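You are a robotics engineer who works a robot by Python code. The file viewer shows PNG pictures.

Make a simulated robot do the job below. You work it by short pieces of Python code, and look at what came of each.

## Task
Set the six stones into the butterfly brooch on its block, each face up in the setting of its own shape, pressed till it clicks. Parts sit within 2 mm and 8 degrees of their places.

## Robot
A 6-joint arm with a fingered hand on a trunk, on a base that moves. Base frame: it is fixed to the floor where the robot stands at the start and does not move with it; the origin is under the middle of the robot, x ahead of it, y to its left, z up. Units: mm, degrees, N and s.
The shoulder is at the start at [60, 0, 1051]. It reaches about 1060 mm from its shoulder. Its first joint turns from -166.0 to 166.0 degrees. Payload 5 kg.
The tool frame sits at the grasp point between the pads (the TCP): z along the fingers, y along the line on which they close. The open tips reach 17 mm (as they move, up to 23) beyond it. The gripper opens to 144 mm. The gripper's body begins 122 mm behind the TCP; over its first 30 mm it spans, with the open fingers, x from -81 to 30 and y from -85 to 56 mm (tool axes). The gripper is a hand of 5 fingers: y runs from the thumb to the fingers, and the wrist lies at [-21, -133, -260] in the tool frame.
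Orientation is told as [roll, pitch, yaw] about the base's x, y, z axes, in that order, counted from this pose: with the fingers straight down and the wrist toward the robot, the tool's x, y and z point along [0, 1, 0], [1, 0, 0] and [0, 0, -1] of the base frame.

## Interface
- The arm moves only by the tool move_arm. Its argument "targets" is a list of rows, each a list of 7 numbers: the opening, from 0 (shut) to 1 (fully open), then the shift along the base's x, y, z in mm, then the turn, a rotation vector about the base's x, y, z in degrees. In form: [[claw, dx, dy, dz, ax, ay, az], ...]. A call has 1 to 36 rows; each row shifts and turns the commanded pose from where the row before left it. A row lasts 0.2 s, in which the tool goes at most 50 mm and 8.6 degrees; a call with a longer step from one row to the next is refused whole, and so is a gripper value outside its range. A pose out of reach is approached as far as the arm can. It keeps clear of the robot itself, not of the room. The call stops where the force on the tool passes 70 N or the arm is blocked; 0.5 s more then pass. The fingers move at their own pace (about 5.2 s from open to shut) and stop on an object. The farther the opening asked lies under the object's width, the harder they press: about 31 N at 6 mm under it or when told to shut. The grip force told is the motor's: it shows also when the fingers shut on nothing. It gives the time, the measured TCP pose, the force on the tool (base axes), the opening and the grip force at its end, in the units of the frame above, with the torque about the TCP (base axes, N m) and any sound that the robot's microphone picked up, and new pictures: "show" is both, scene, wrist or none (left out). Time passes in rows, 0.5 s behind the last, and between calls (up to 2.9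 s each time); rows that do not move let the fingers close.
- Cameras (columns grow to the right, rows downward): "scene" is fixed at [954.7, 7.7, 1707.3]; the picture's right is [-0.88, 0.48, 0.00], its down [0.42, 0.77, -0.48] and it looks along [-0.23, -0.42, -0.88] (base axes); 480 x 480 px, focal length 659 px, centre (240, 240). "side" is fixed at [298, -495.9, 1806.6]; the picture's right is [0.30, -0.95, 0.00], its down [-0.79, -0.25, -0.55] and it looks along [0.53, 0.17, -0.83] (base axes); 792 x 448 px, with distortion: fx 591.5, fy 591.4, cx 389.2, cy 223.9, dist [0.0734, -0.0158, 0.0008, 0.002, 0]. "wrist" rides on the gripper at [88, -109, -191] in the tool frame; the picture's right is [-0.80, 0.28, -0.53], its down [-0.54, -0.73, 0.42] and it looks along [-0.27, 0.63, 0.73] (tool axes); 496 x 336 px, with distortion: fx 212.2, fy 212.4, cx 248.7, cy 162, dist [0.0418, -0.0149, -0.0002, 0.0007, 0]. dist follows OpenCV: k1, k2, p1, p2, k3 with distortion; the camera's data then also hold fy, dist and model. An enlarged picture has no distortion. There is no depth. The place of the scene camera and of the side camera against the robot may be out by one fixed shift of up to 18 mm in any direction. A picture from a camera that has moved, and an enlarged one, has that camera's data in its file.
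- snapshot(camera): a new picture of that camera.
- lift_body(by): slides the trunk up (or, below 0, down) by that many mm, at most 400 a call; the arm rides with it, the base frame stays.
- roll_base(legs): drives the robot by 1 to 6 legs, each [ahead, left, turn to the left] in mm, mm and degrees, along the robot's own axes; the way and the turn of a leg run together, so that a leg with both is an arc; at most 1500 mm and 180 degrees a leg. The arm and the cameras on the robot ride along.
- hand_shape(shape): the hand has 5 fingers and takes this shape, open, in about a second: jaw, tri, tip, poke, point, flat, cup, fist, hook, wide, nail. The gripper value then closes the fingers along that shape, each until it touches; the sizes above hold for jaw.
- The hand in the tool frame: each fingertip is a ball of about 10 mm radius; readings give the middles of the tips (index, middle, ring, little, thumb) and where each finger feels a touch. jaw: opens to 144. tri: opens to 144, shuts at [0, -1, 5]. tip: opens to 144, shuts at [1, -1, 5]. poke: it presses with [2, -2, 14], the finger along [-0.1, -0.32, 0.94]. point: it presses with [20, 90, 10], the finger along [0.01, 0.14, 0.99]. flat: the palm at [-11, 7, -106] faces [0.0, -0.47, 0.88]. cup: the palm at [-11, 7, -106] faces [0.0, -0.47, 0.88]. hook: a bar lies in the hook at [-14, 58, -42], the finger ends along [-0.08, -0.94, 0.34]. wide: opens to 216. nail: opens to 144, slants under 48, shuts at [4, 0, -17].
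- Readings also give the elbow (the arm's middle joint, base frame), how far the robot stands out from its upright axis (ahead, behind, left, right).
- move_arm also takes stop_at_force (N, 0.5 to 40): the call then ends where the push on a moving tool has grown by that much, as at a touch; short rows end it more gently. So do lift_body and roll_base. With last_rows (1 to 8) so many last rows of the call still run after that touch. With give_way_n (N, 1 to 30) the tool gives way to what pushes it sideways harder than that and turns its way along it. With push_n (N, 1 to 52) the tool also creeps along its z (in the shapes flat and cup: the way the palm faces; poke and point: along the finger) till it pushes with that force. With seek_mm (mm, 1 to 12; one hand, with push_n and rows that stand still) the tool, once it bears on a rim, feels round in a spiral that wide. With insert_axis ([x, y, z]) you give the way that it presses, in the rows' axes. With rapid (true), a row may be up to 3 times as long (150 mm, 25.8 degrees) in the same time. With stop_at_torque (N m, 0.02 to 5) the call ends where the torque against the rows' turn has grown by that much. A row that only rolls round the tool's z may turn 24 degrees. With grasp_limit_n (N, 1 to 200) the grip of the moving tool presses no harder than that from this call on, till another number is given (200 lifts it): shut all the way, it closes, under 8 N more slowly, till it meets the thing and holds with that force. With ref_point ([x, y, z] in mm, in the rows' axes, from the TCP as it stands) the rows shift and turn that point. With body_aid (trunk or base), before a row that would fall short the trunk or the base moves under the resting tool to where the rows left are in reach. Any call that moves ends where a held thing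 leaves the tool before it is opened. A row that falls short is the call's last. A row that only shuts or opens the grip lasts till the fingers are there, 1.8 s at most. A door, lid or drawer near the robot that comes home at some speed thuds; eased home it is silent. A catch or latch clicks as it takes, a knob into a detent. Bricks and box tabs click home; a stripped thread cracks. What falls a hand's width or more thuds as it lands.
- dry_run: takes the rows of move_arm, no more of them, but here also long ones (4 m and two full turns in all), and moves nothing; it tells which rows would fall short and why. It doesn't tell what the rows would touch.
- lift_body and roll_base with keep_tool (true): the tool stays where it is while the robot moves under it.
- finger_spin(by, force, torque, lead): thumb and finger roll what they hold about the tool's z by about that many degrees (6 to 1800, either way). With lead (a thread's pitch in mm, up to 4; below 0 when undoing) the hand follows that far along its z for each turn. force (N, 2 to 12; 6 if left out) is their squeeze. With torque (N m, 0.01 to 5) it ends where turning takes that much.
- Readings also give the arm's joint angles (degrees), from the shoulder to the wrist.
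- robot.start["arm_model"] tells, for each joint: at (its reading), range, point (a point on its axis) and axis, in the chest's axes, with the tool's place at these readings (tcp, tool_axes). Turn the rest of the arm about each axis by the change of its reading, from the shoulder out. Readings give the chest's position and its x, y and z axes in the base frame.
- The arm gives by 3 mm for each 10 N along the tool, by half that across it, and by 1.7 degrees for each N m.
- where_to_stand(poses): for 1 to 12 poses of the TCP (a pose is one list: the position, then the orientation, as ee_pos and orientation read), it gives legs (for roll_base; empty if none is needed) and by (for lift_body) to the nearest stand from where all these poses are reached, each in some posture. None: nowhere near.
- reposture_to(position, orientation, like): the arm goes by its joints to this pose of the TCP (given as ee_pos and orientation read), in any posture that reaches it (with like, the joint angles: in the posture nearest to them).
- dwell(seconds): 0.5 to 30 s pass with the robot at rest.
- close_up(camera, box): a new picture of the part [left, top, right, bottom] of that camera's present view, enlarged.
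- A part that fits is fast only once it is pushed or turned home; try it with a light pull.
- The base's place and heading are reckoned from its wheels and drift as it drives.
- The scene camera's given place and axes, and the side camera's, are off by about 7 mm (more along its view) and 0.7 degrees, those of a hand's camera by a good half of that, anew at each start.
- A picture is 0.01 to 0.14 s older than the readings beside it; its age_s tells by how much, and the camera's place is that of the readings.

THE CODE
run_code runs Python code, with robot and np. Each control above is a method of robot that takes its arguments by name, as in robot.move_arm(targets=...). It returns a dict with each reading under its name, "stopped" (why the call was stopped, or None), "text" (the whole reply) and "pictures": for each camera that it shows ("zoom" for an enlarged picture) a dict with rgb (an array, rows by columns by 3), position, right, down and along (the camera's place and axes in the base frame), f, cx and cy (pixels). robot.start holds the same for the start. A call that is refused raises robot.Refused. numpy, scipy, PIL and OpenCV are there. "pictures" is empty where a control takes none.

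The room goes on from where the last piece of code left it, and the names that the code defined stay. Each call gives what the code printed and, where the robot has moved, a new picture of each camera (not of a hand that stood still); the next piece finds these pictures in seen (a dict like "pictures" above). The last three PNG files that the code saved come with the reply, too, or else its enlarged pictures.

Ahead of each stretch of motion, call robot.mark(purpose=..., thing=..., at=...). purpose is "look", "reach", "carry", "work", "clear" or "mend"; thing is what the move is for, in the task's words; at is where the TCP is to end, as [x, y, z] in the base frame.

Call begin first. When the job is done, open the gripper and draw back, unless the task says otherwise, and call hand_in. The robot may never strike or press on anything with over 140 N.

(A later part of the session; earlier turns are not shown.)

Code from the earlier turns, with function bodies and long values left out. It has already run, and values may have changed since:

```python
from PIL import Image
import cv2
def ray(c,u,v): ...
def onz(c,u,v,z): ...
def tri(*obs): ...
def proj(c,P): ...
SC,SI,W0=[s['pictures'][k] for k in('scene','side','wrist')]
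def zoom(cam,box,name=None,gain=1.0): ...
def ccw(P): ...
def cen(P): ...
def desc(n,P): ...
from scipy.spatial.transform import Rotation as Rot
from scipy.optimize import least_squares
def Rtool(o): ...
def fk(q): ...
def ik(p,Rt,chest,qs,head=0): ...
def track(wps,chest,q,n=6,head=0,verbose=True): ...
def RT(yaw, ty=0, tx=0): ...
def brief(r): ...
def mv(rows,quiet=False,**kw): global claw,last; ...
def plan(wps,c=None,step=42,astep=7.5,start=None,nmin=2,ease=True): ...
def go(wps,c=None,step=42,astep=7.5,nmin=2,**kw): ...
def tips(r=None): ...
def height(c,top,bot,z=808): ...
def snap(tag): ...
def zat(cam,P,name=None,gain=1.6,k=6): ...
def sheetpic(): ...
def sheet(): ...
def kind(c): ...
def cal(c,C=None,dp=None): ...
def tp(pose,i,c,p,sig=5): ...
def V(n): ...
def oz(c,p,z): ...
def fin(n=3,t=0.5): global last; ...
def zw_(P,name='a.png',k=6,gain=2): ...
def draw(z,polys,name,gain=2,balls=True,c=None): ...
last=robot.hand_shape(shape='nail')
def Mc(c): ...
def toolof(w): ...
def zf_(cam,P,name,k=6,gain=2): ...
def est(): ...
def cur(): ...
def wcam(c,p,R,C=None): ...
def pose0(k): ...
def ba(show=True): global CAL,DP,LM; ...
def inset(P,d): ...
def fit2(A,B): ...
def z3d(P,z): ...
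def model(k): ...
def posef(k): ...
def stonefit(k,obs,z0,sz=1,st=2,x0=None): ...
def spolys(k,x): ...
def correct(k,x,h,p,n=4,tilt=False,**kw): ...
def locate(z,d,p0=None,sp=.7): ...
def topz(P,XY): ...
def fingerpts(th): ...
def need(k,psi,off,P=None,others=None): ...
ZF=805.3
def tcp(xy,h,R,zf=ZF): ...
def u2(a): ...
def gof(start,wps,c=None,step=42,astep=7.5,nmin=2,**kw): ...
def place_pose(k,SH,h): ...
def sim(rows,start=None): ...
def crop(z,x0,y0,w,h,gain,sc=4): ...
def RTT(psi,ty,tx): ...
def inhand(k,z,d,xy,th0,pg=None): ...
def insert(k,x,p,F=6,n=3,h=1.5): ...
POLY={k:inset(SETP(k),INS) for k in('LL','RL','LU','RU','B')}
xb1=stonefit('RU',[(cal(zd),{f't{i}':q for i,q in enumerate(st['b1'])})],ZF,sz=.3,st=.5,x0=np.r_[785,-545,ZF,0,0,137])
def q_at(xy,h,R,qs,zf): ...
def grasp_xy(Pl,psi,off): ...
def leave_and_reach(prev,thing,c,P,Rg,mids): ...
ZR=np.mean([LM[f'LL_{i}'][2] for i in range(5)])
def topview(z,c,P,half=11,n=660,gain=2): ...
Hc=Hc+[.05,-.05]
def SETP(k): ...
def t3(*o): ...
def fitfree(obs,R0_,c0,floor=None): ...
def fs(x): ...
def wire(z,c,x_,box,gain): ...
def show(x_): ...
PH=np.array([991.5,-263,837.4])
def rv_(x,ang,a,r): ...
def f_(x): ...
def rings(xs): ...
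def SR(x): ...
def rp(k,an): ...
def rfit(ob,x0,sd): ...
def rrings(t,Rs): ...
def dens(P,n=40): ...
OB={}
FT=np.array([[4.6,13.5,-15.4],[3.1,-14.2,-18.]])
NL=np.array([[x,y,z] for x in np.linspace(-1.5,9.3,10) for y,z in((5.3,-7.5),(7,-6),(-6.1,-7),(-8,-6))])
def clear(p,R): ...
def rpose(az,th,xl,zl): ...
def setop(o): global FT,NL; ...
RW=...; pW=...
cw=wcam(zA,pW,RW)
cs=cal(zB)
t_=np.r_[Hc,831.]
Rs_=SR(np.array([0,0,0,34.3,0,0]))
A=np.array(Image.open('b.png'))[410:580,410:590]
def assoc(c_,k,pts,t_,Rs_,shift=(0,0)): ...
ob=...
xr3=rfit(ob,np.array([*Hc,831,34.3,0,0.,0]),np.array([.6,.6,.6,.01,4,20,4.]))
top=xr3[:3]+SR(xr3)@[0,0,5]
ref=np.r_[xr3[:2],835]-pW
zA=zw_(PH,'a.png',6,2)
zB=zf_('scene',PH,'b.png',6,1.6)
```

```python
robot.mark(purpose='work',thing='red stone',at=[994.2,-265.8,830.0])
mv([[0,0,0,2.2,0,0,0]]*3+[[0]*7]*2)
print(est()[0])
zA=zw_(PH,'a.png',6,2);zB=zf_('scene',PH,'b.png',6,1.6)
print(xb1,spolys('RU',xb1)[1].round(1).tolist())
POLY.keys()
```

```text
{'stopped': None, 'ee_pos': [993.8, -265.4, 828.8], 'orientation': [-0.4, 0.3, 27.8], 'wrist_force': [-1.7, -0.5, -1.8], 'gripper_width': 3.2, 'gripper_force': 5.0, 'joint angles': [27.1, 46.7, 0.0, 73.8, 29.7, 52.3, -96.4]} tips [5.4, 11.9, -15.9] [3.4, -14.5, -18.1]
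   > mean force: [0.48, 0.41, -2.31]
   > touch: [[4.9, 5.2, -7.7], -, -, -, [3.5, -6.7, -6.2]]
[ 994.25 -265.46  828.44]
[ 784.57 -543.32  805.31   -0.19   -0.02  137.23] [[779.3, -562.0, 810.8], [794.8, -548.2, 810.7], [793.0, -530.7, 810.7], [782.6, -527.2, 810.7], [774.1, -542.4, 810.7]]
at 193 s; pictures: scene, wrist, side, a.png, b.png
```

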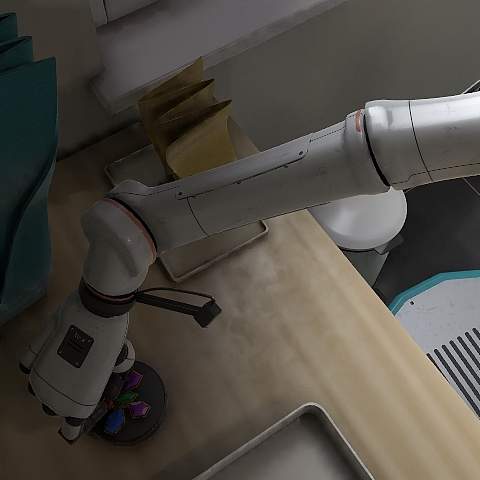

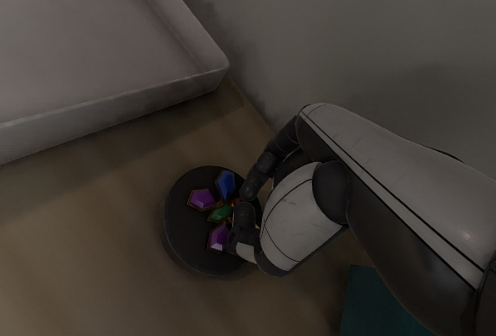

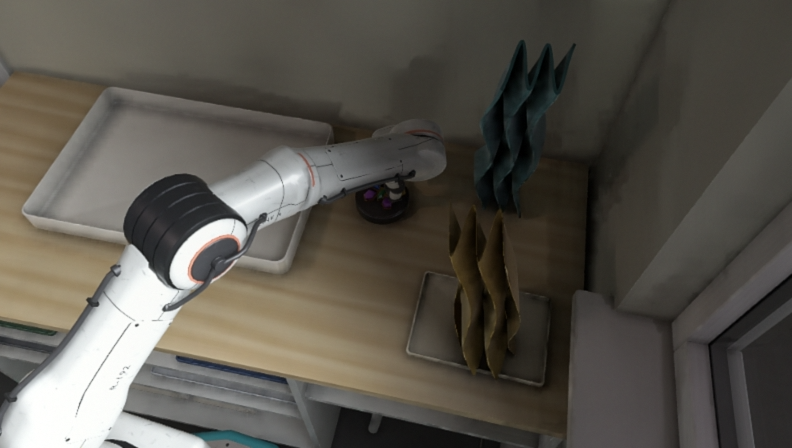

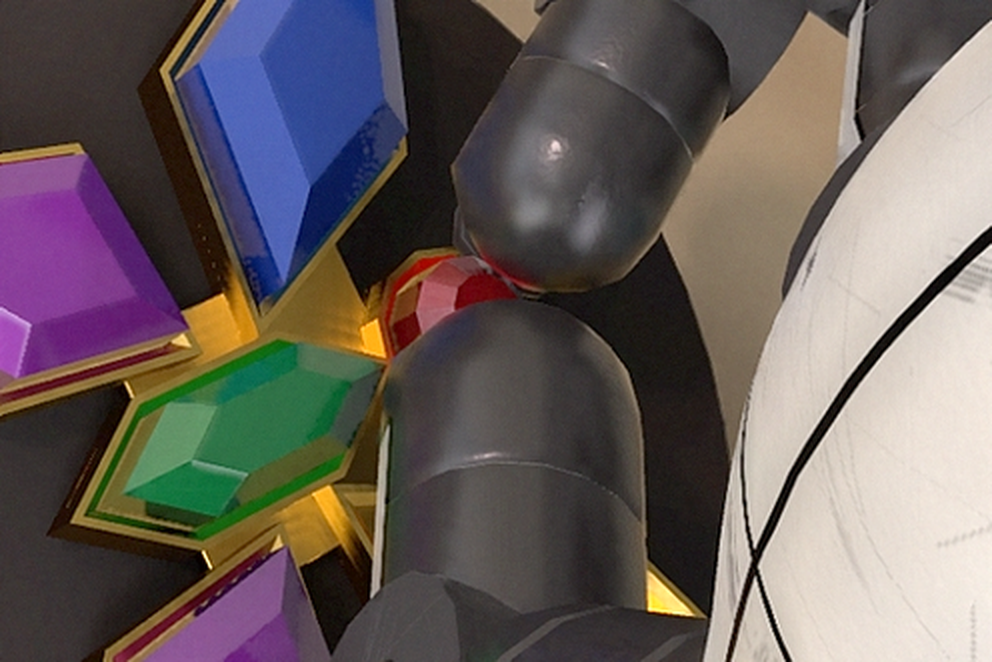

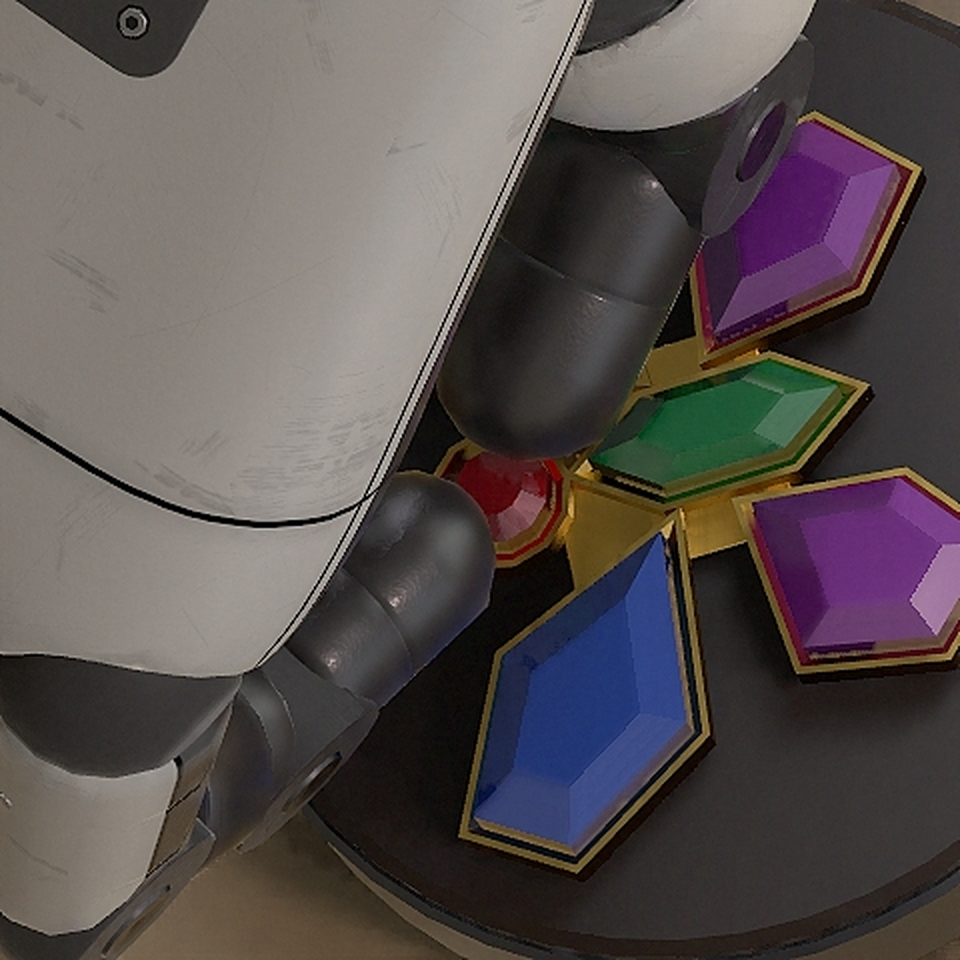

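```python
for k in('H','RL'):
    pl=spolys(k,np.r_[model(k)[1],ZR-1.3,0,0,0]);OB[k]=np.concatenate([dens(pl[1]*(1-a)+pl[2]*a) for a in(0,.33,.66,1)])
Pl=spolys('RU',xb1)[1];Rs=Rot.from_euler('z',xb1[5],degrees=True).as_matrix()
for psi in(6,11):
  for off in(2,3.5,5):
    xy=grasp_xy(Pl,psi,off);Rg=RTT(psi,0,0);P=tcp(xy,3,Rg);SH=(Rg.T@(xb1[:3]-P),Rg.T@Rs);p_,R_=place_pose('RU',SH,-1.4)
    for o in(13,20):
        setop(o);c_=clear(p_,R_);N=p_+NL@R_.T
        print(psi,off,o,{k:v for k,v in c_.items() if k[:2] in('ix','th')},'nail-H',np.linalg.norm(OB['H'][None]-N[:,None],axis=2).min().round(1),'th-H',(np.linalg.norm(OB['H']-(p_+R_@FT[1]),axis=1).min()-10.6).round(1),'ix-RL',(np.linalg.norm(OB['RL']-(p_+R_@FT[0]),axis=1).min()-9.3).round(1))
psi=7;xy=grasp_xy(Pl,psi,3.5);Rg=RTT(psi,0,1);P=tcp(xy,3,Rg);print(P)
p,R=est()
mids=[(np.array([860,-315,880.]),RT(17)),(np.array([803,-440,872.]),RTT(10,0,1))]
rows=plan(mids+[(P+[5,4,34],Rg),(P+[0,0,15],Rg)],c=22/144,start=(p+[-4,-4,20],R));o_=sim(rows,(p+[-4,-4,20],R))
```

```text
width 20.04053741468838
6 2 13 {'th-H': 0.8} nail-H 8.7 th-H 0.8 ix-RL 15.0
6 2 20 {'th-H': -0.2} nail-H 5.9 th-H -0.2 ix-RL 15.7
width 20.04309407011239
6 3.5 13 {} nail-H 9.4 th-H 1.7 ix-RL 16.4
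6 3.5 20 {'th-H': 0.9} nail-H 6.8 th-H 0.9 ix-RL 17.1
width 20.045650725536387
6 5 13 {} nail-H 10.2 th-H 2.7 ix-RL 17.8
6 5 20 {} nail-H 7.8 th-H 2.0 ix-RL 18.5
width 20.521565989332352
11 2 13 {'th-H': 0.0} nail-H 9.1 th-H 0.0 ix-RL 16.4
11 2 20 {'th-H': -1.4} nail-H 5.9 th-H -1.4 ix-RL 17.5
width 20.65376398228759
11 3.5 13 {'th-H': 0.9} nail-H 9.6 th-H 0.9 ix-RL 17.8
11 3.5 20 {'th-H': -0.4} nail-H 6.5 th-H -0.4 ix-RL 18.8
width 20.785961975242827
11 5 13 {} nail-H 10.2 th-H 1.8 ix-RL 19.3
11 5 20 {'th-H': 0.7} nail-H 7.4 th-H 0.7 ix-RL 20.2
width 20.167417461321147
[ 784.54 -543.41  802.3 ]
rows 11 max step [ 4.  7.  0. 10.  3.  3.  1.  0.] min j5 47.0 end [  56.   45.    0.   78.   30.   56. -106.    0.]
at 193 s; pictures: none, as the robot has not moved
```

```python
psi=6.5;xy=grasp_xy(Pl,psi,4);Rg=RTT(psi,0,1.5);P=tcp(xy,3,Rg);print(P)
leave_and_reach('red stone','blue stone',22/144,P,Rg,mids)
Pb=np.r_[xb1[:2],810]
zA=zw_(Pb,'a.png',5,2);zB=zf_('scene',Pb,'b.png',6,2);zC=zf_('scene',np.array([972,-260,835.]),'c.png',6,1.5)
```

```text
width 20.109384610758852
[ 784.38 -542.92  802.29]
{'stopped': None, 'ee_pos': [781.6, -543.7, 818.2], 'orientation': [0.3, 1.6, 6.6], 'wrist_force': [0.1, 0.7, 0.9], 'gripper_width': 22.1, 'gripper_force': 0.1, 'joint angles': [56.0, 45.0, 0.0, 78.0, 28.8, 56.2, -104.7]} tips [4.3, 21.7, -14.6] [2.8, -22.6, -18.2]
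at 197 s; pictures: scene, wrist, side, a.png, b.png, c.png
```

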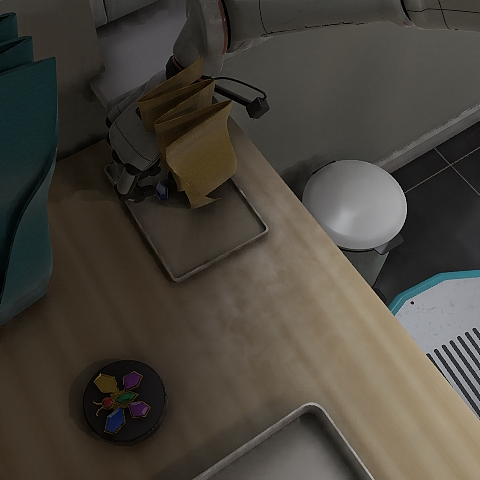

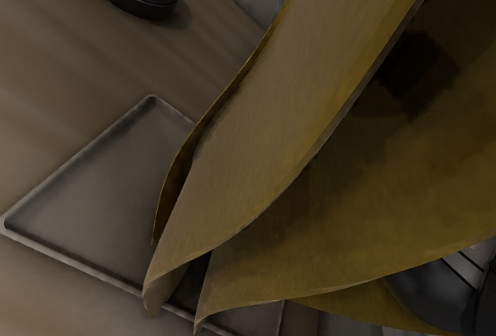

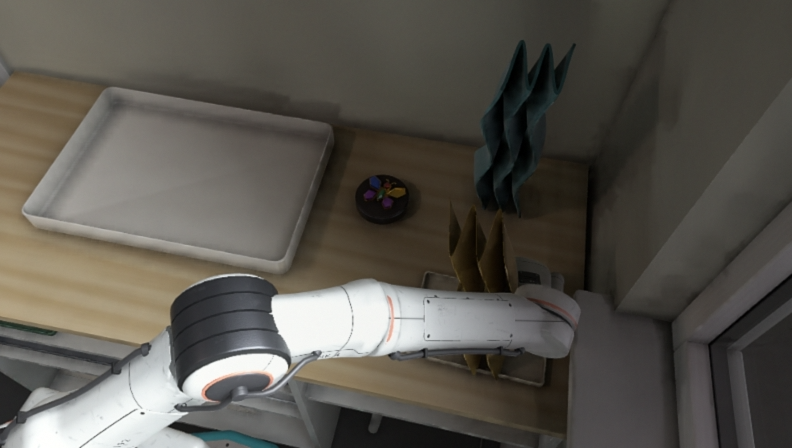

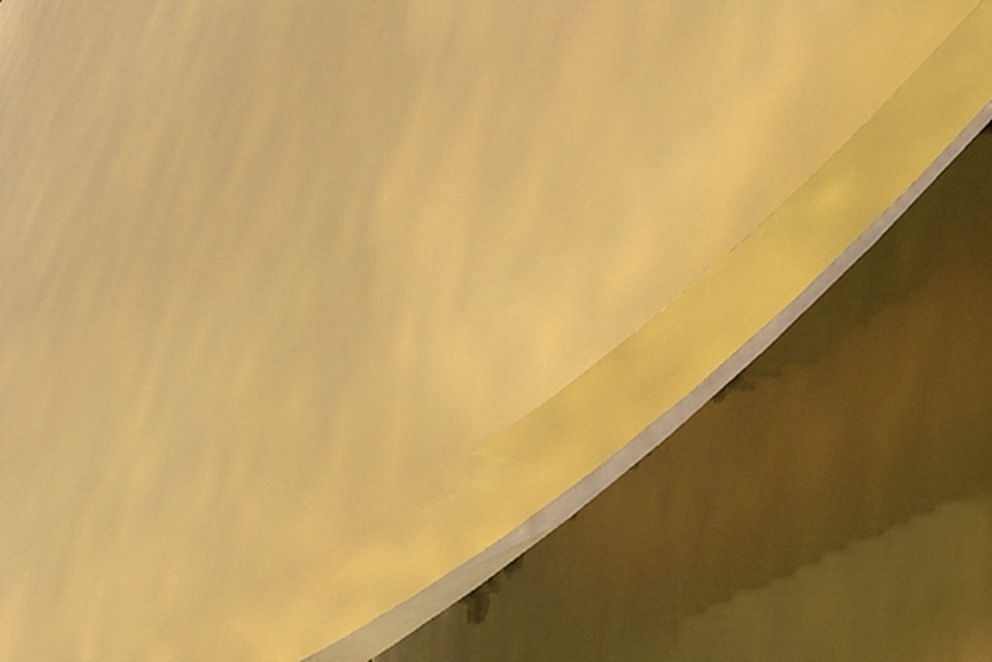

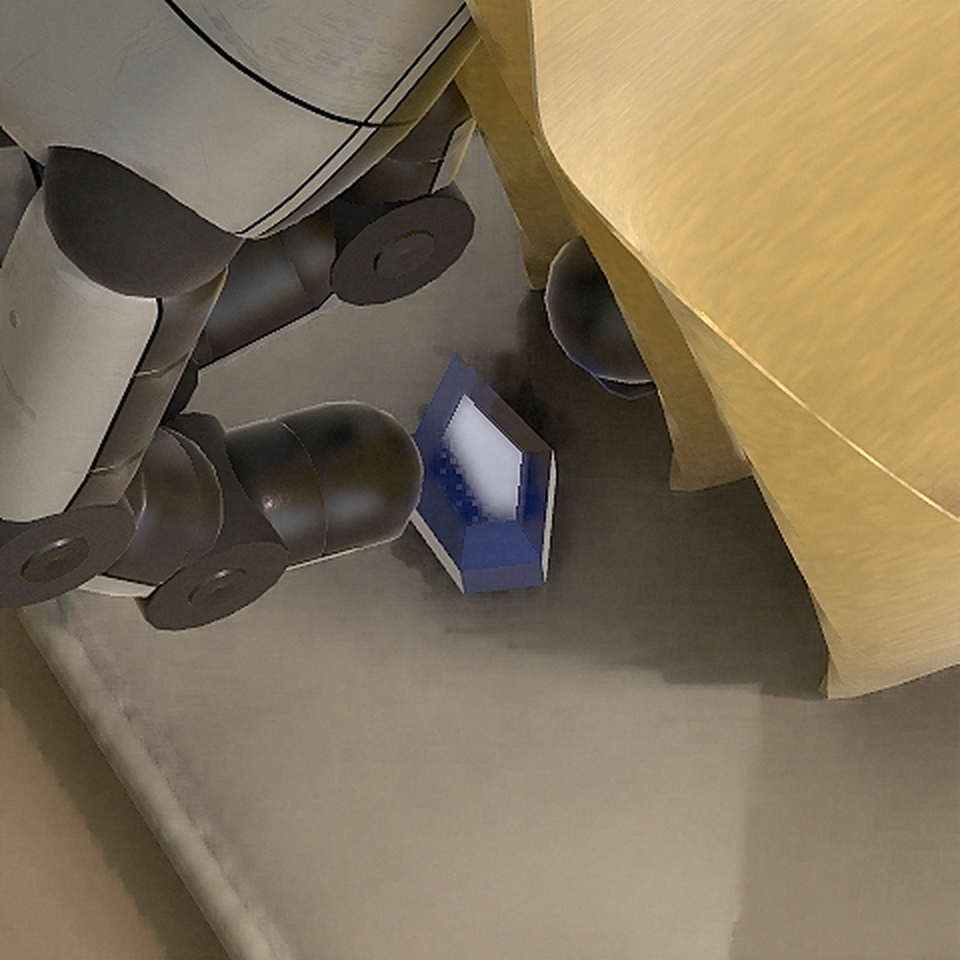

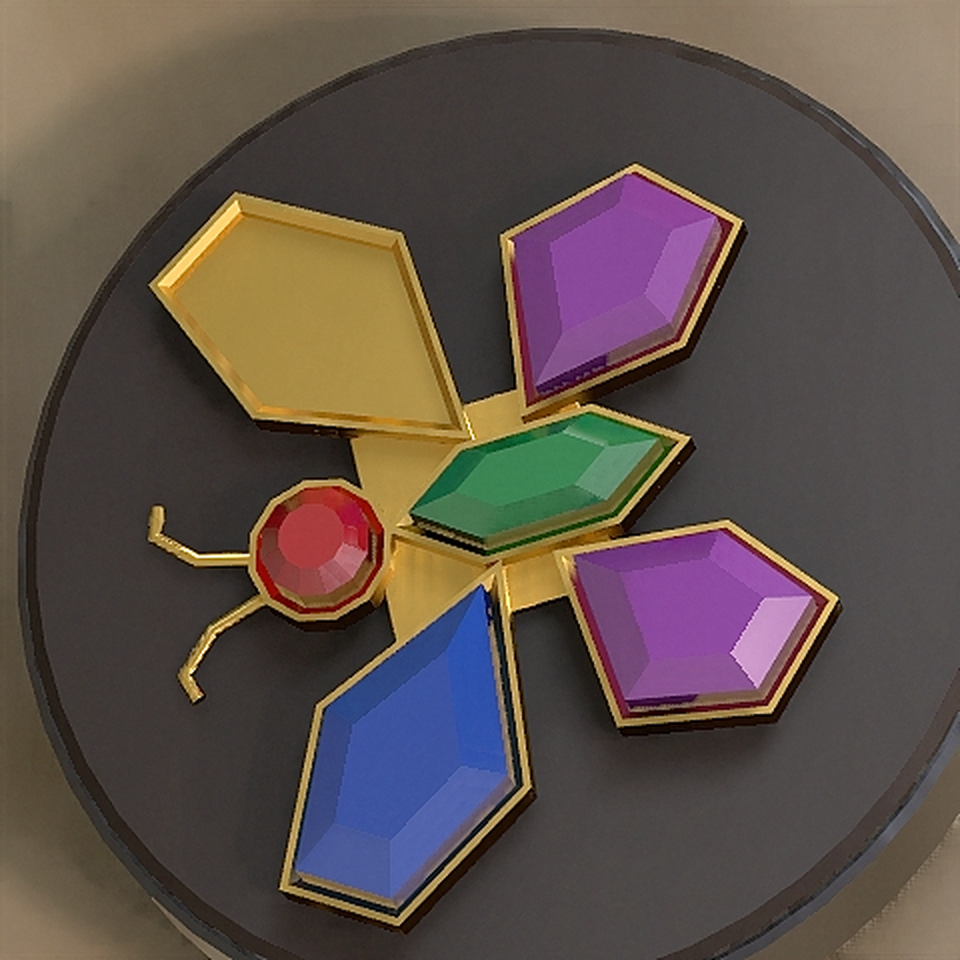

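```python
p,R=est();print(p,P)
cs=cal(zB)
def ballring(c_,T,r):
    v=T-c_['position'];v/=np.linalg.norm(v);a=np.cross(v,[0,0,1.]);a/=np.linalg.norm(a);b=np.cross(v,a);t=np.linspace(0,2*np.pi,40)
    return T+r*(np.outer(np.cos(t),a)+np.outer(np.sin(t),b))
draw(zB,spolys('RU',xb1)+[ballring(cs,p+R@np.array([4,21.8,-15.1]),9.3),ballring(cs,p+R@np.array([2.6,-22.5,-18.4]),11.3)],'b.png',balls=False,gain=2.5)
```

```text
[ 782.44 -543.6   818.1 ] [ 784.38 -542.92  802.29]
at 197 s; pictures: b.png
```

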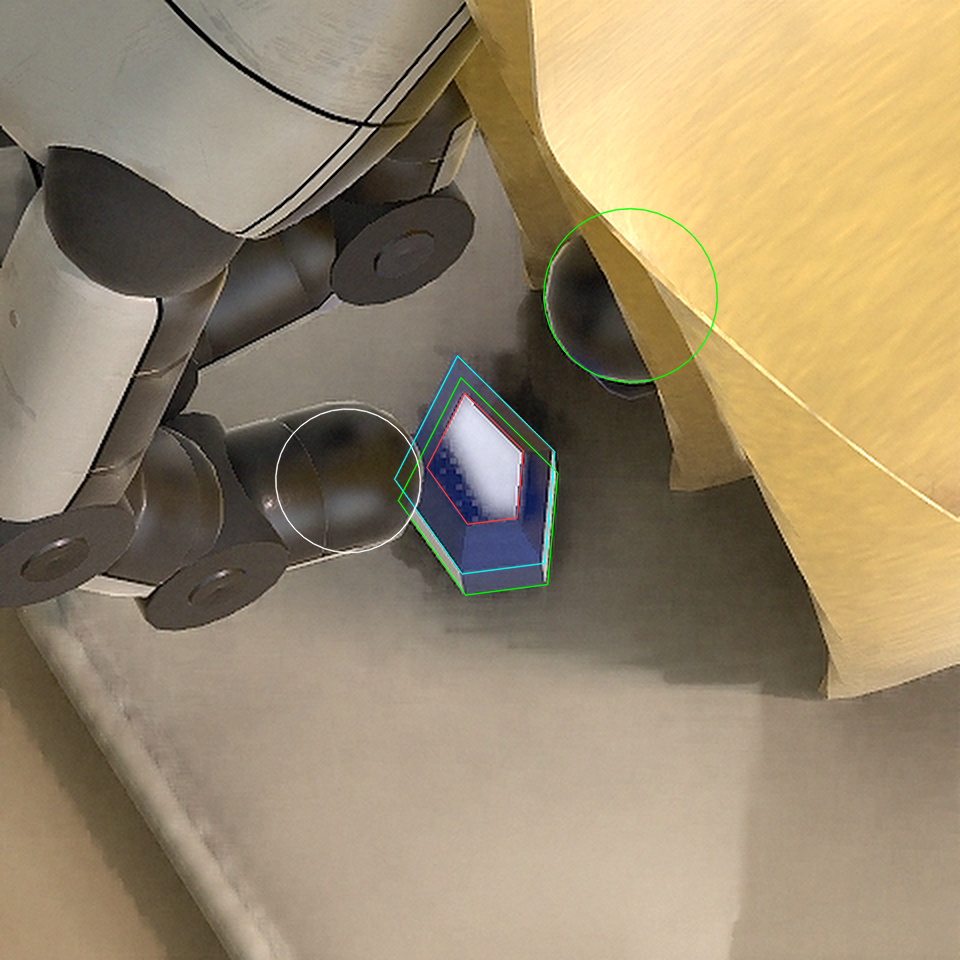

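```python
gof((p,R),[(P+[.6,0,8],Rg),(P+[.6,0,-.1],Rg)],c=22/144,step=3.5,stop_at_force=2.5)
p,R=est();print(p-P)
if not last['stopped'] and abs(p[2]-P[2])<1.0:
    mv([[0]*7]*4,grasp_limit_n=5);print(est()[0]-P)
zA=zw_(Pb,'a.png',5,2);zB=zf_('scene',Pb,'b.png',6,2.5)
```

```text
{'stopped': None, 'ee_pos': [785.5, -543.6, 801.9], 'orientation': [0.3, 1.6, 6.6], 'wrist_force': [-0.3, 0.4, -0.5], 'gripper_width': 22.1, 'gripper_force': 0.0, 'joint angles': [55.8, 46.4, 0.0, 78.0, 30.2, 54.7, -105.6]} tips [4.3, 21.7, -14.6] [2.8, -22.6, -18.2]
[ 0.88 -0.85 -0.17]
{'stopped': None, 'ee_pos': [785.5, -543.8, 802.2], 'orientation': [0.2, 1.6, 6.6], 'wrist_force': [0.3, 0.0, 0.7], 'gripper_width': 11.2, 'gripper_force': 5.3, 'joint angles': [55.8, 46.4, 0.0, 78.0, 30.2, 54.7, -105.6]} tips [5.6, 15.9, -15.3] [2.9, -19.5, -18.5]
   > mean force: [0.07, -0.29, 0.46]
   > touch: [[-0.5, 9.2, -7.3], -, -, -, [0.7, -11.2, -7.2]]
[ 0.9  -1.04  0.11]
at 200 s; pictures: scene, wrist, side, a.png, b.png
```

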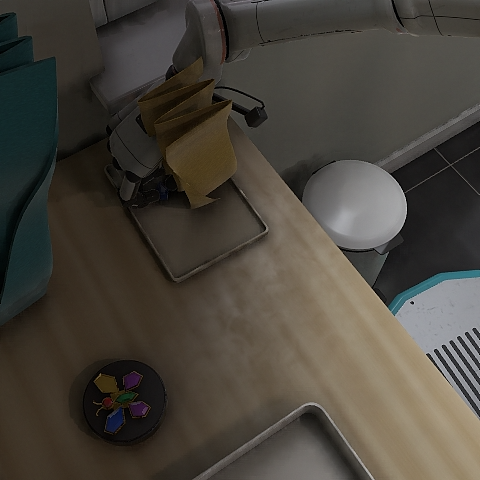

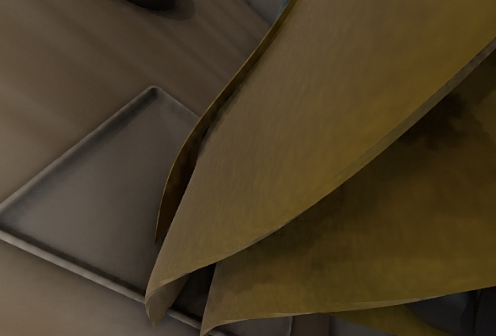

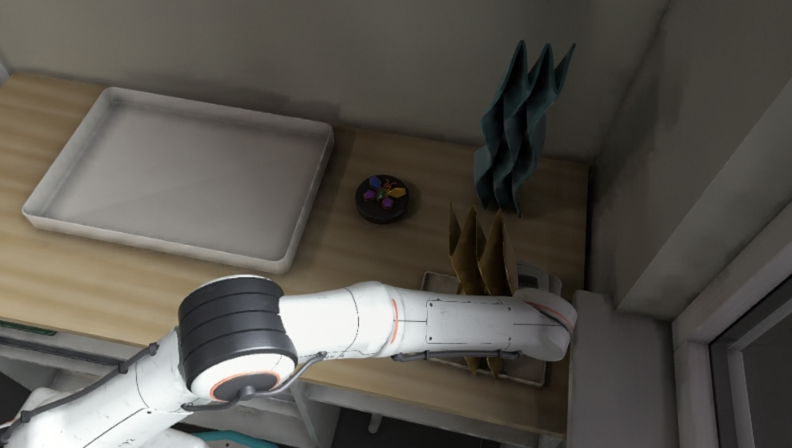

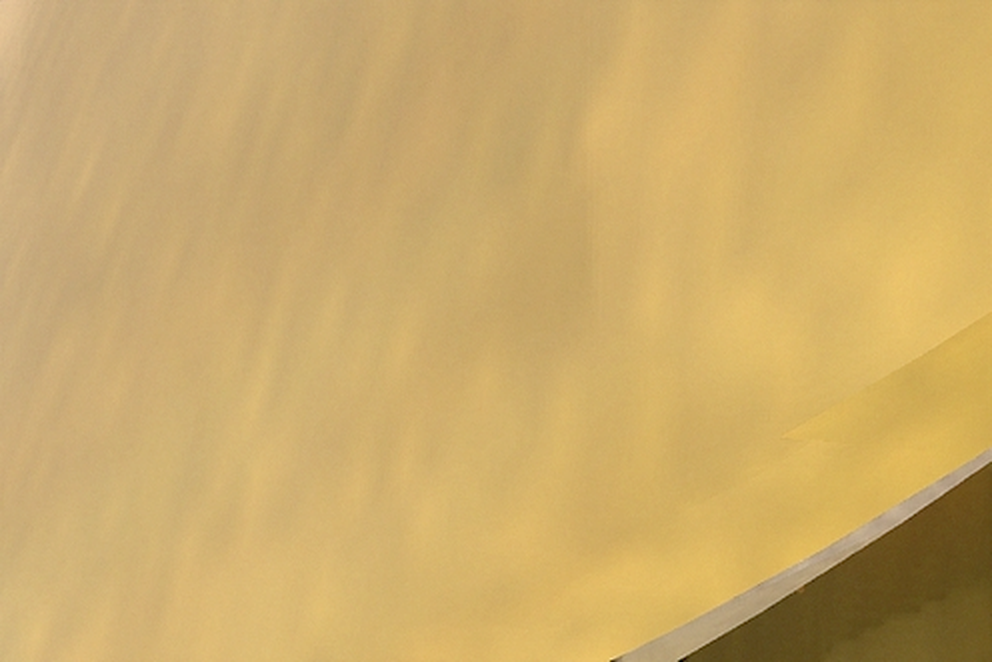

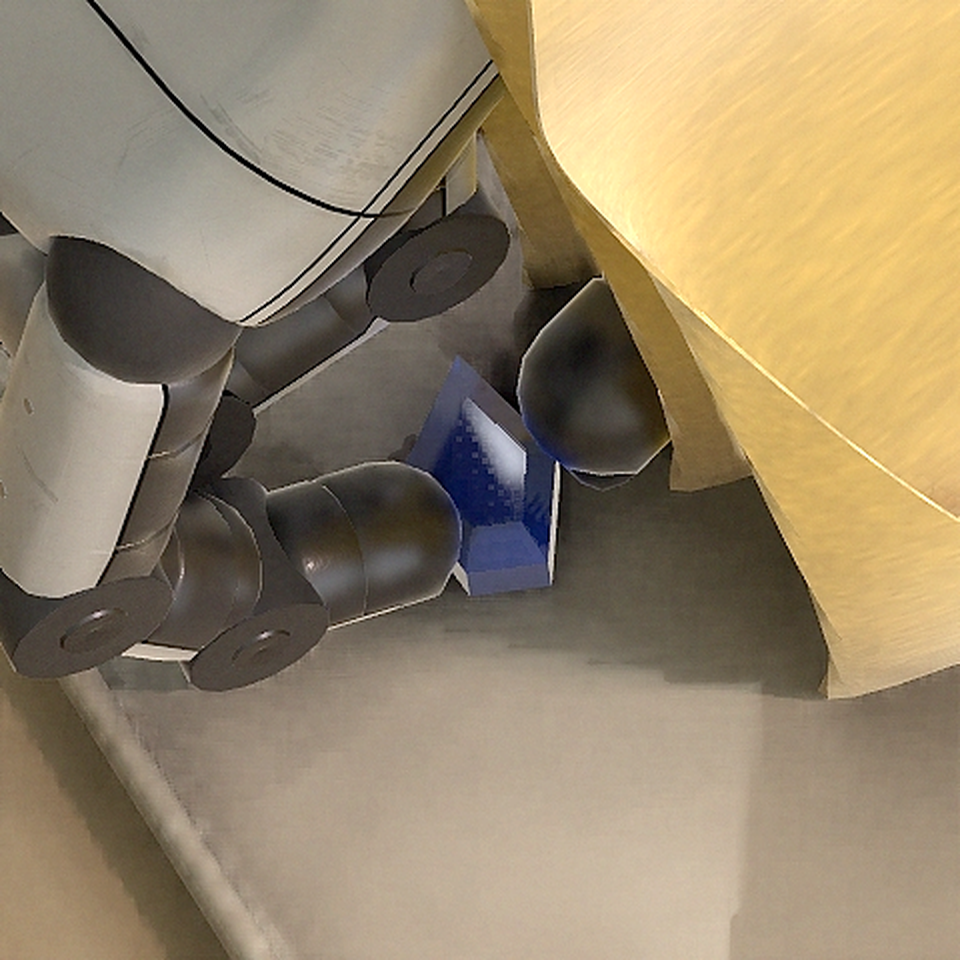

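```python
cs=cal(zB)
x=stonefit('RU',[(cs,{'t0':(459,356),'t2':(469,573),'t3':(547,563),'b2':(472,595),'b3':(552,585),'c0':(468,396),'c2':(472,527),'c3':(523,520),'c4':(526,453)})],ZF,sz=.1,st=.7,x0=xb1)
pg,Rgg=est();pg=pg+[0,.3,0]
SH=(Rgg.T@(x[:3]-pg),Rgg.T@Rot.from_euler('z',x[5],degrees=True).as_matrix())
pP,RP=place_pose('RU',SH,0);print(pP,np.degrees(np.arctan2(RP[1,1],RP[0,1])))
print('camera',pP+RP@[88,-109,-191],'wrist',pP+RP@[-21,-133,-260])
def onz(c_,u,v,z):
    r=least_squares(lambda q:proj(c_,np.r_[q,z])[0]-[u,v],[1000,-200]);return r.x.round(0)
c_=cal(SI)
print([onz(c_,u,v,803) for u,v in((10,73),(100,85),(340,124),(400,133),(470,144),(588,163))])
z_=zoom('side',[250,60,520,213],'c.png',2.5)
```

```text
stone [ 784.19 -542.92  805.3    -0.09   -0.02  137.94] off [-197.26 -256.75] height over rim -27.81 rms 0.5 sd [0.14 0.17 0.1  0.59 0.65 0.51]
[ 980.15 -286.35  830.21] -131.3901497126392
camera [1114.25 -266.39 1024.43] wrist [1046.92 -177.62 1093.74]
[array([1059.,  705.]), array([1090.,  486.]), array([1149.,  -97.]), array([1164., -236.]), array([1180., -394.]), array([1202., -648.])]
at 200 s; pictures: c.png
```

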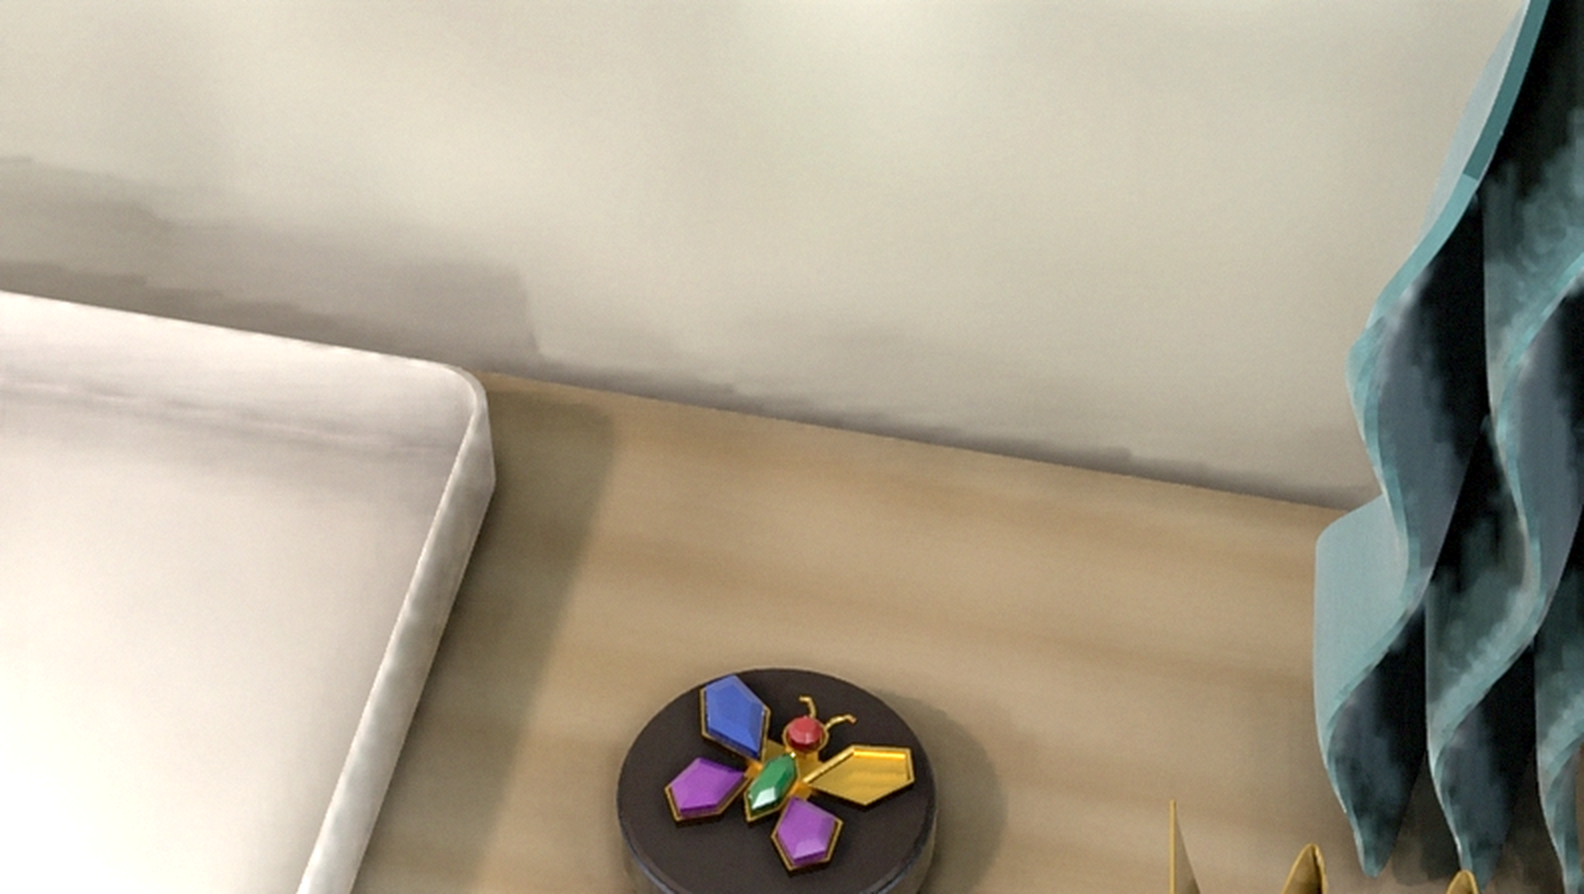

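```python
lift=[[0,0,0,5,0,0,0],[0,0,0,8,0,0,0],[0,0,2,12,0,0,0]];p1=pg+[0,2,25]
best=None
for tx in(0,5,9,14,-8,-14):
    wps=[(np.array([795,-475,875.]),RTT(2,0,1.5+tx*.3)),(np.array([835,-350,895.]),RTT(-35,0,tx)),(np.array([915,-292,885.]),RTT(-90,0,tx*.5)),(pP+[-5,0,30],RP),(pP+[-.5,0,9],RP)]
    rows=lift+plan(wps,c=0,start=(p1,Rgg));print(tx,end=' ');o_=sim(rows,(pg,Rgg))
```

```text
0 rows 24 max step [ 5.  8.  0. 13. 26. 12. 36.  0.] min j5 17.0 end [ 10.  71.   0.  28. -73. 124.  78.   0.]
5 rows 24 max step [ 4.  8.  0. 13. 17. 12. 26.  0.] min j5 26.0 end [ 10.  71.   0.  28. -73. 124.  78.   0.]
9 rows 24 max step [ 4.  8.  0. 13. 13. 12. 22.  0.] min j5 32.0 end [ 10.  71.   0.  28. -73. 124.  78.   0.]
14 rows 24 max step [ 4.  8.  0. 13. 10. 12. 19.  0.] min j5 39.0 end [ 10.  71.   0.  28. -73. 124.  78.   0.]
-8 rows 24 max step [ 5.  7.  0.  8. 89. 13. 73. 25.] min j5 4.0 end [  8.  50.   0.  70. 164. -86. -19.  84.]
-14 rows 24 max step [12.  7.  0.  9. 70. 27. 97. 42.] min j5 3.0 end [  8.  50.   0.  70. 164. -86. -19.  84.]
at 200 s; pictures: none, as the robot has not moved
```

```python
tx=11
wps=[(np.array([795,-475,875.]),RTT(2,0,1.5+tx*.3)),(np.array([830,-350,895.]),RTT(-35,0,tx)),(np.array([912,-292,885.]),RTT(-90,0,tx*.5)),(pP+[-5,0,30],RP),(pP+[-.8,0,11],RP)]
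rows=lift+plan(wps,c=0,start=(p1,Rgg));o_=sim(rows,(pg,Rgg))
print(robot.dry_run(targets=[[float(v) for v in w] for w in rows])['text'][-300:])
robot.mark(purpose='carry',thing='blue stone',at=[float(v) for v in pP])
mv(rows)
PR=np.r_[model('RU')[1],838]
zA=zw_(PR,'a.png',5,2);zB=zf_('scene',PR,'b.png',6,1.8);zC=zf_('side',PR,'c.png',6,1.5)
print(est()[0]-pP)
```

```text
rows 24 max step [ 4.  8.  0. 13. 11. 12. 20.  0.] min j5 34.0 end [ 10.  71.   0.  28. -73. 124.  78.   0.]
every row is in reach
fingertips at the last pose, as now bent (base frame): [[973.0, -301.0, 855.0], [973.0, -275.0, 920.0], [958.0, -257.0, 930.0], [945.0, -246.0, 938.0], [994.0, -274.0, 859.0]]
{'stopped': None, 'ee_pos': [981.3, -283.7, 841.5], 'orientation': [-0.4, 1.2, -131.4], 'wrist_force': [-0.4, 0.0, -0.5], 'gripper_width': 11.1, 'gripper_force': 4.8, 'joint angles': [9.9, 72.6, 0.0, 24.7, -75.7, 127.2, 75.1]} tips [5.6, 15.9, -15.3] [2.9, -19.5, -18.5]
   > touch: [[-1.1, 9.8, -6.9], -, -, -, [-0.9, -10.8, -6.9]]
[ 0.18  2.5  10.78]
at 205 s; pictures: scene, wrist, side, a.png, b.png, c.png
```

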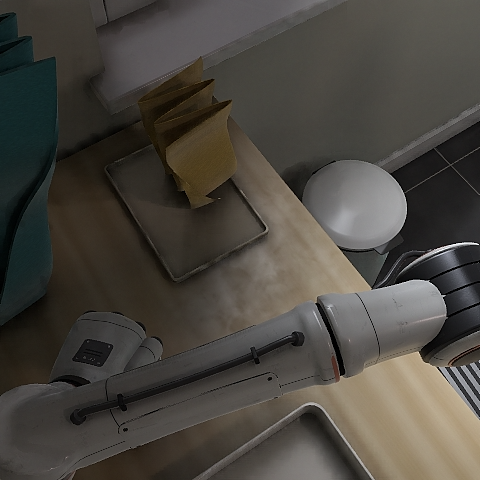

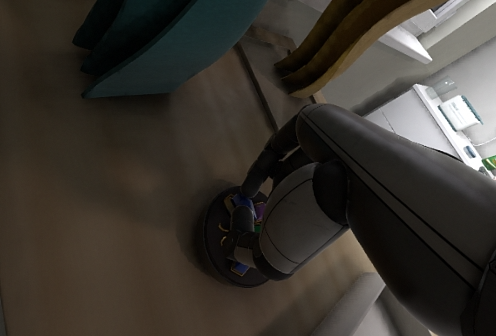

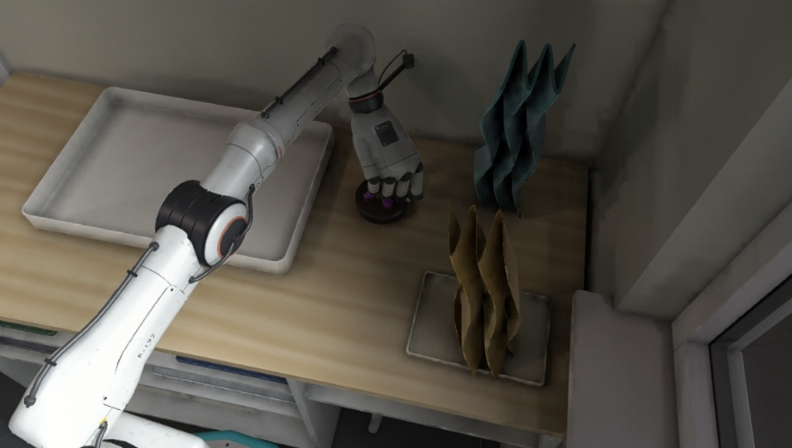

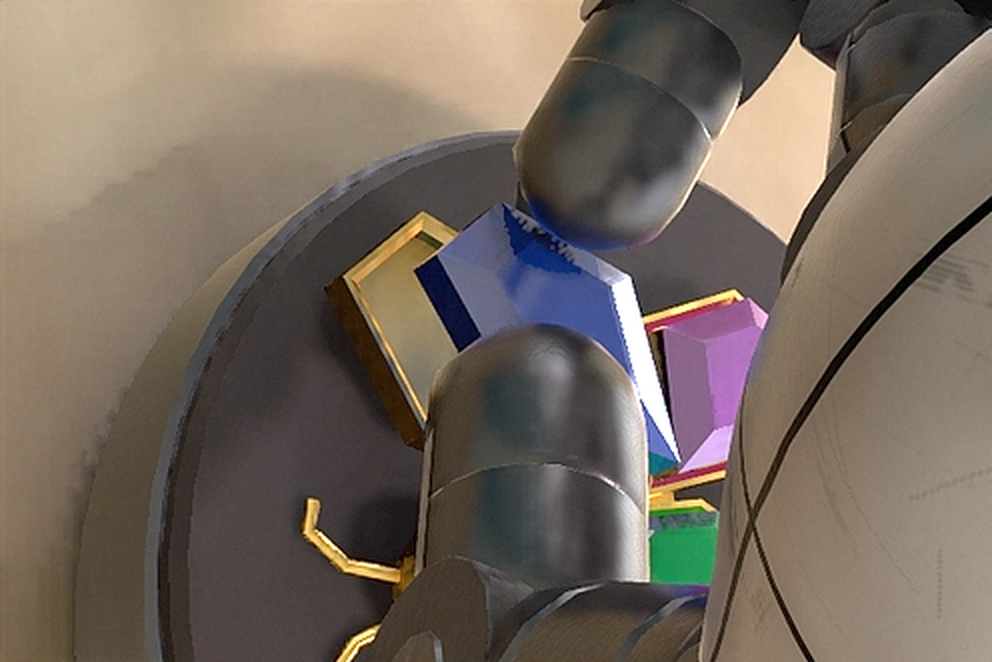

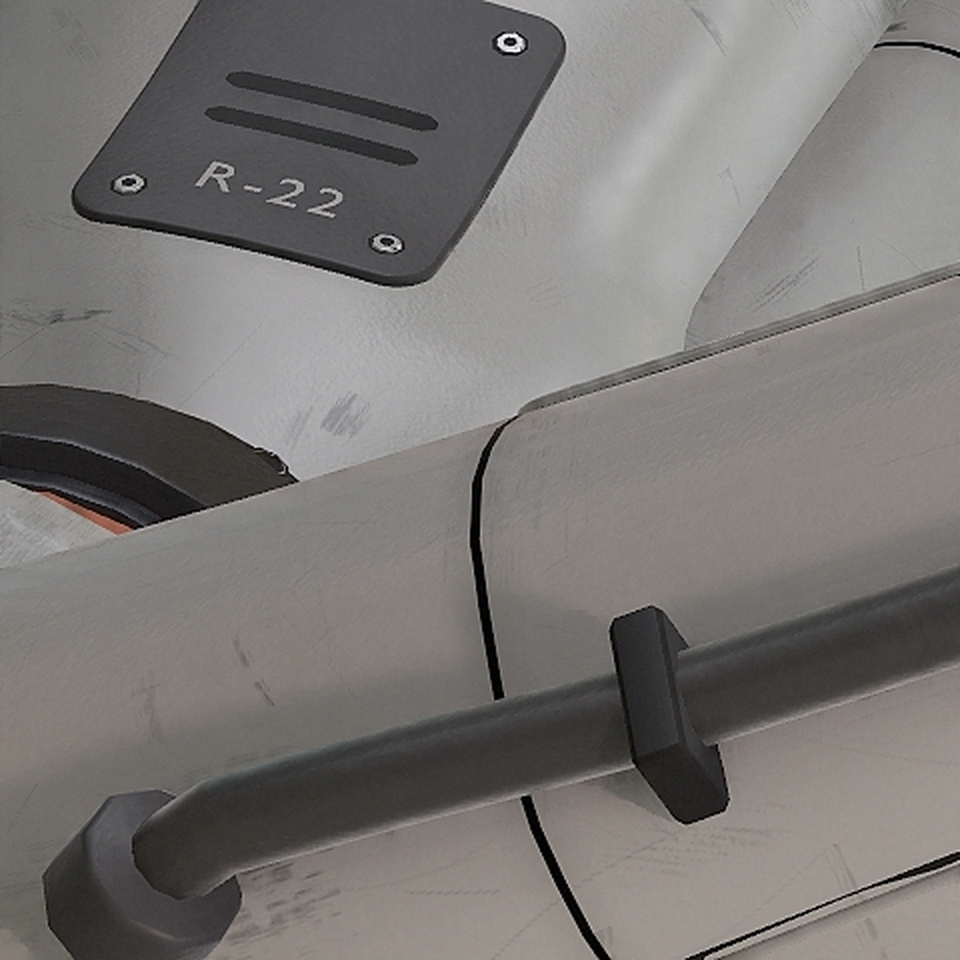

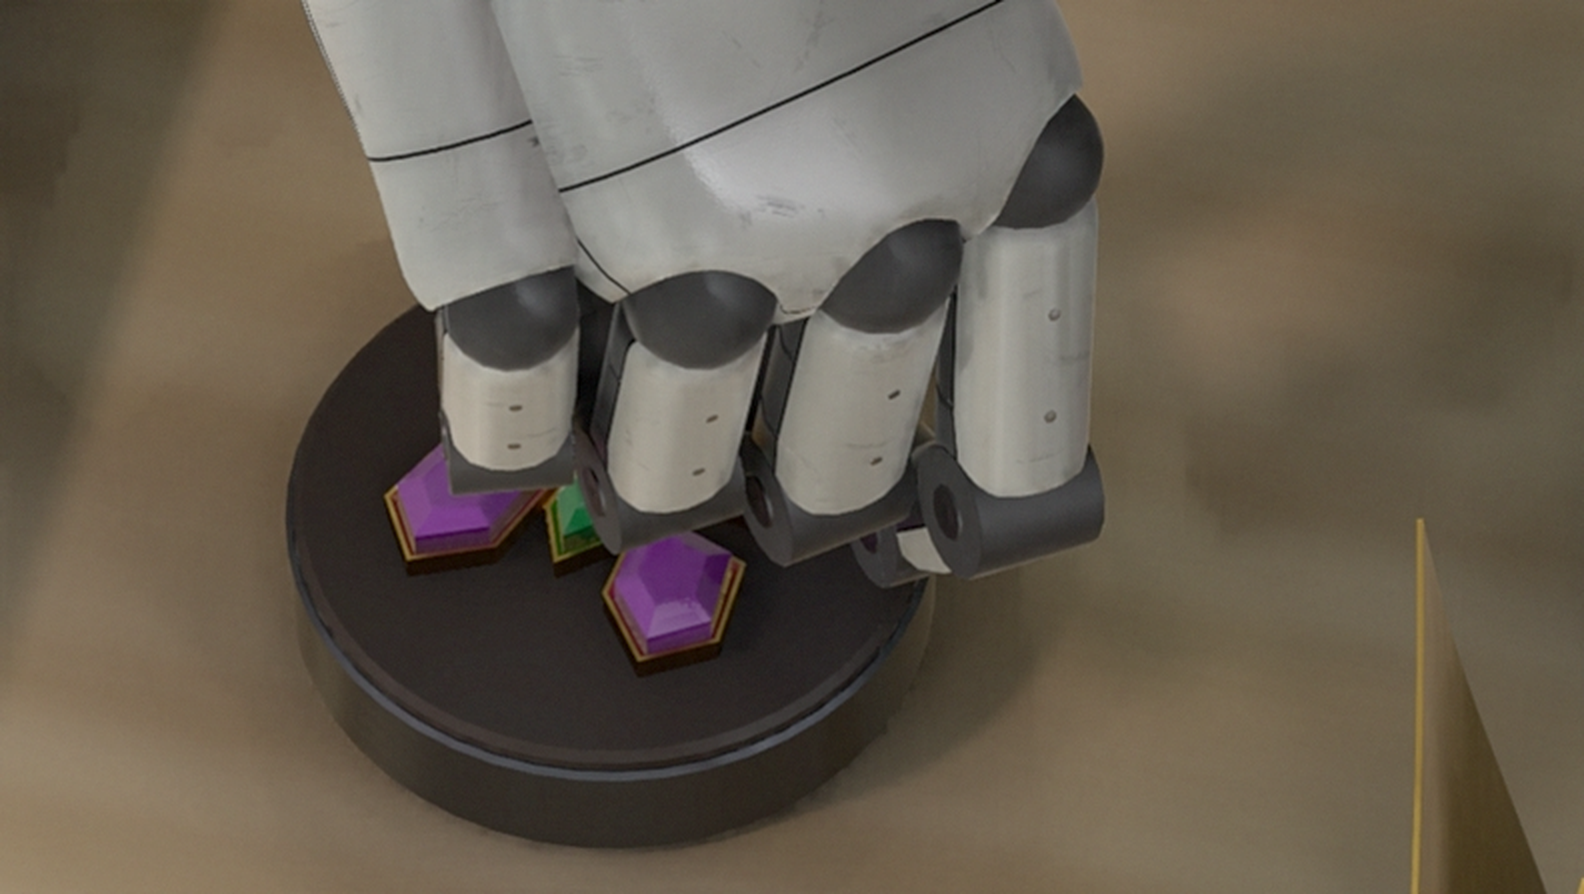

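```python
p,R=est();cw=wcam(zA,p,R)
print(p,{k:np.round(proj(cw,v)[0]*2).tolist() for k,v in LM.items() if k[:2] in('RL','RU')})
Rs=R@SH[1];e=Rot.from_matrix(Rs).as_euler('zxy',degrees=True);xp=np.r_[p+R@SH[0],e[1],e[2],e[0]];print(xp)
print([np.round(proj(cw,Q)*2).tolist() for Q in spolys('RU',xp)])
draw(zA,spolys('RU',xp)+[SETP('RU')],'a.png',c=cw,balls=False)
Image.fromarray(crop(zA,310,180,460,330,1.6,3)).save('b.png')
```

```text
[ 980.32 -283.85  840.99] {'RL_0': [647.0, 488.0], 'RL_1': [632.0, 313.0], 'RL_2': [734.0, 282.0], 'RL_3': [811.0, 358.0], 'RL_4': [771.0, 457.0], 'RU_0': [605.0, 495.0], 'RU_1': [556.0, 285.0], 'RU_2': [421.0, 202.0], 'RU_3': [342.0, 268.0], 'RU_4': [425.0, 426.0]}
[ 981.66 -283.67  843.87    0.01    0.67   -0.  ]
[[[643.0, 473.0], [599.0, 290.0], [474.0, 214.0], [411.0, 269.0], [487.0, 413.0]], [[670.0, 463.0], [625.0, 277.0], [498.0, 199.0], [434.0, 255.0], [512.0, 401.0]], [[638.0, 403.0], [611.0, 290.0], [534.0, 243.0], [496.0, 277.0], [543.0, 365.0]]]
at 205 s; pictures: a.png, b.png
```

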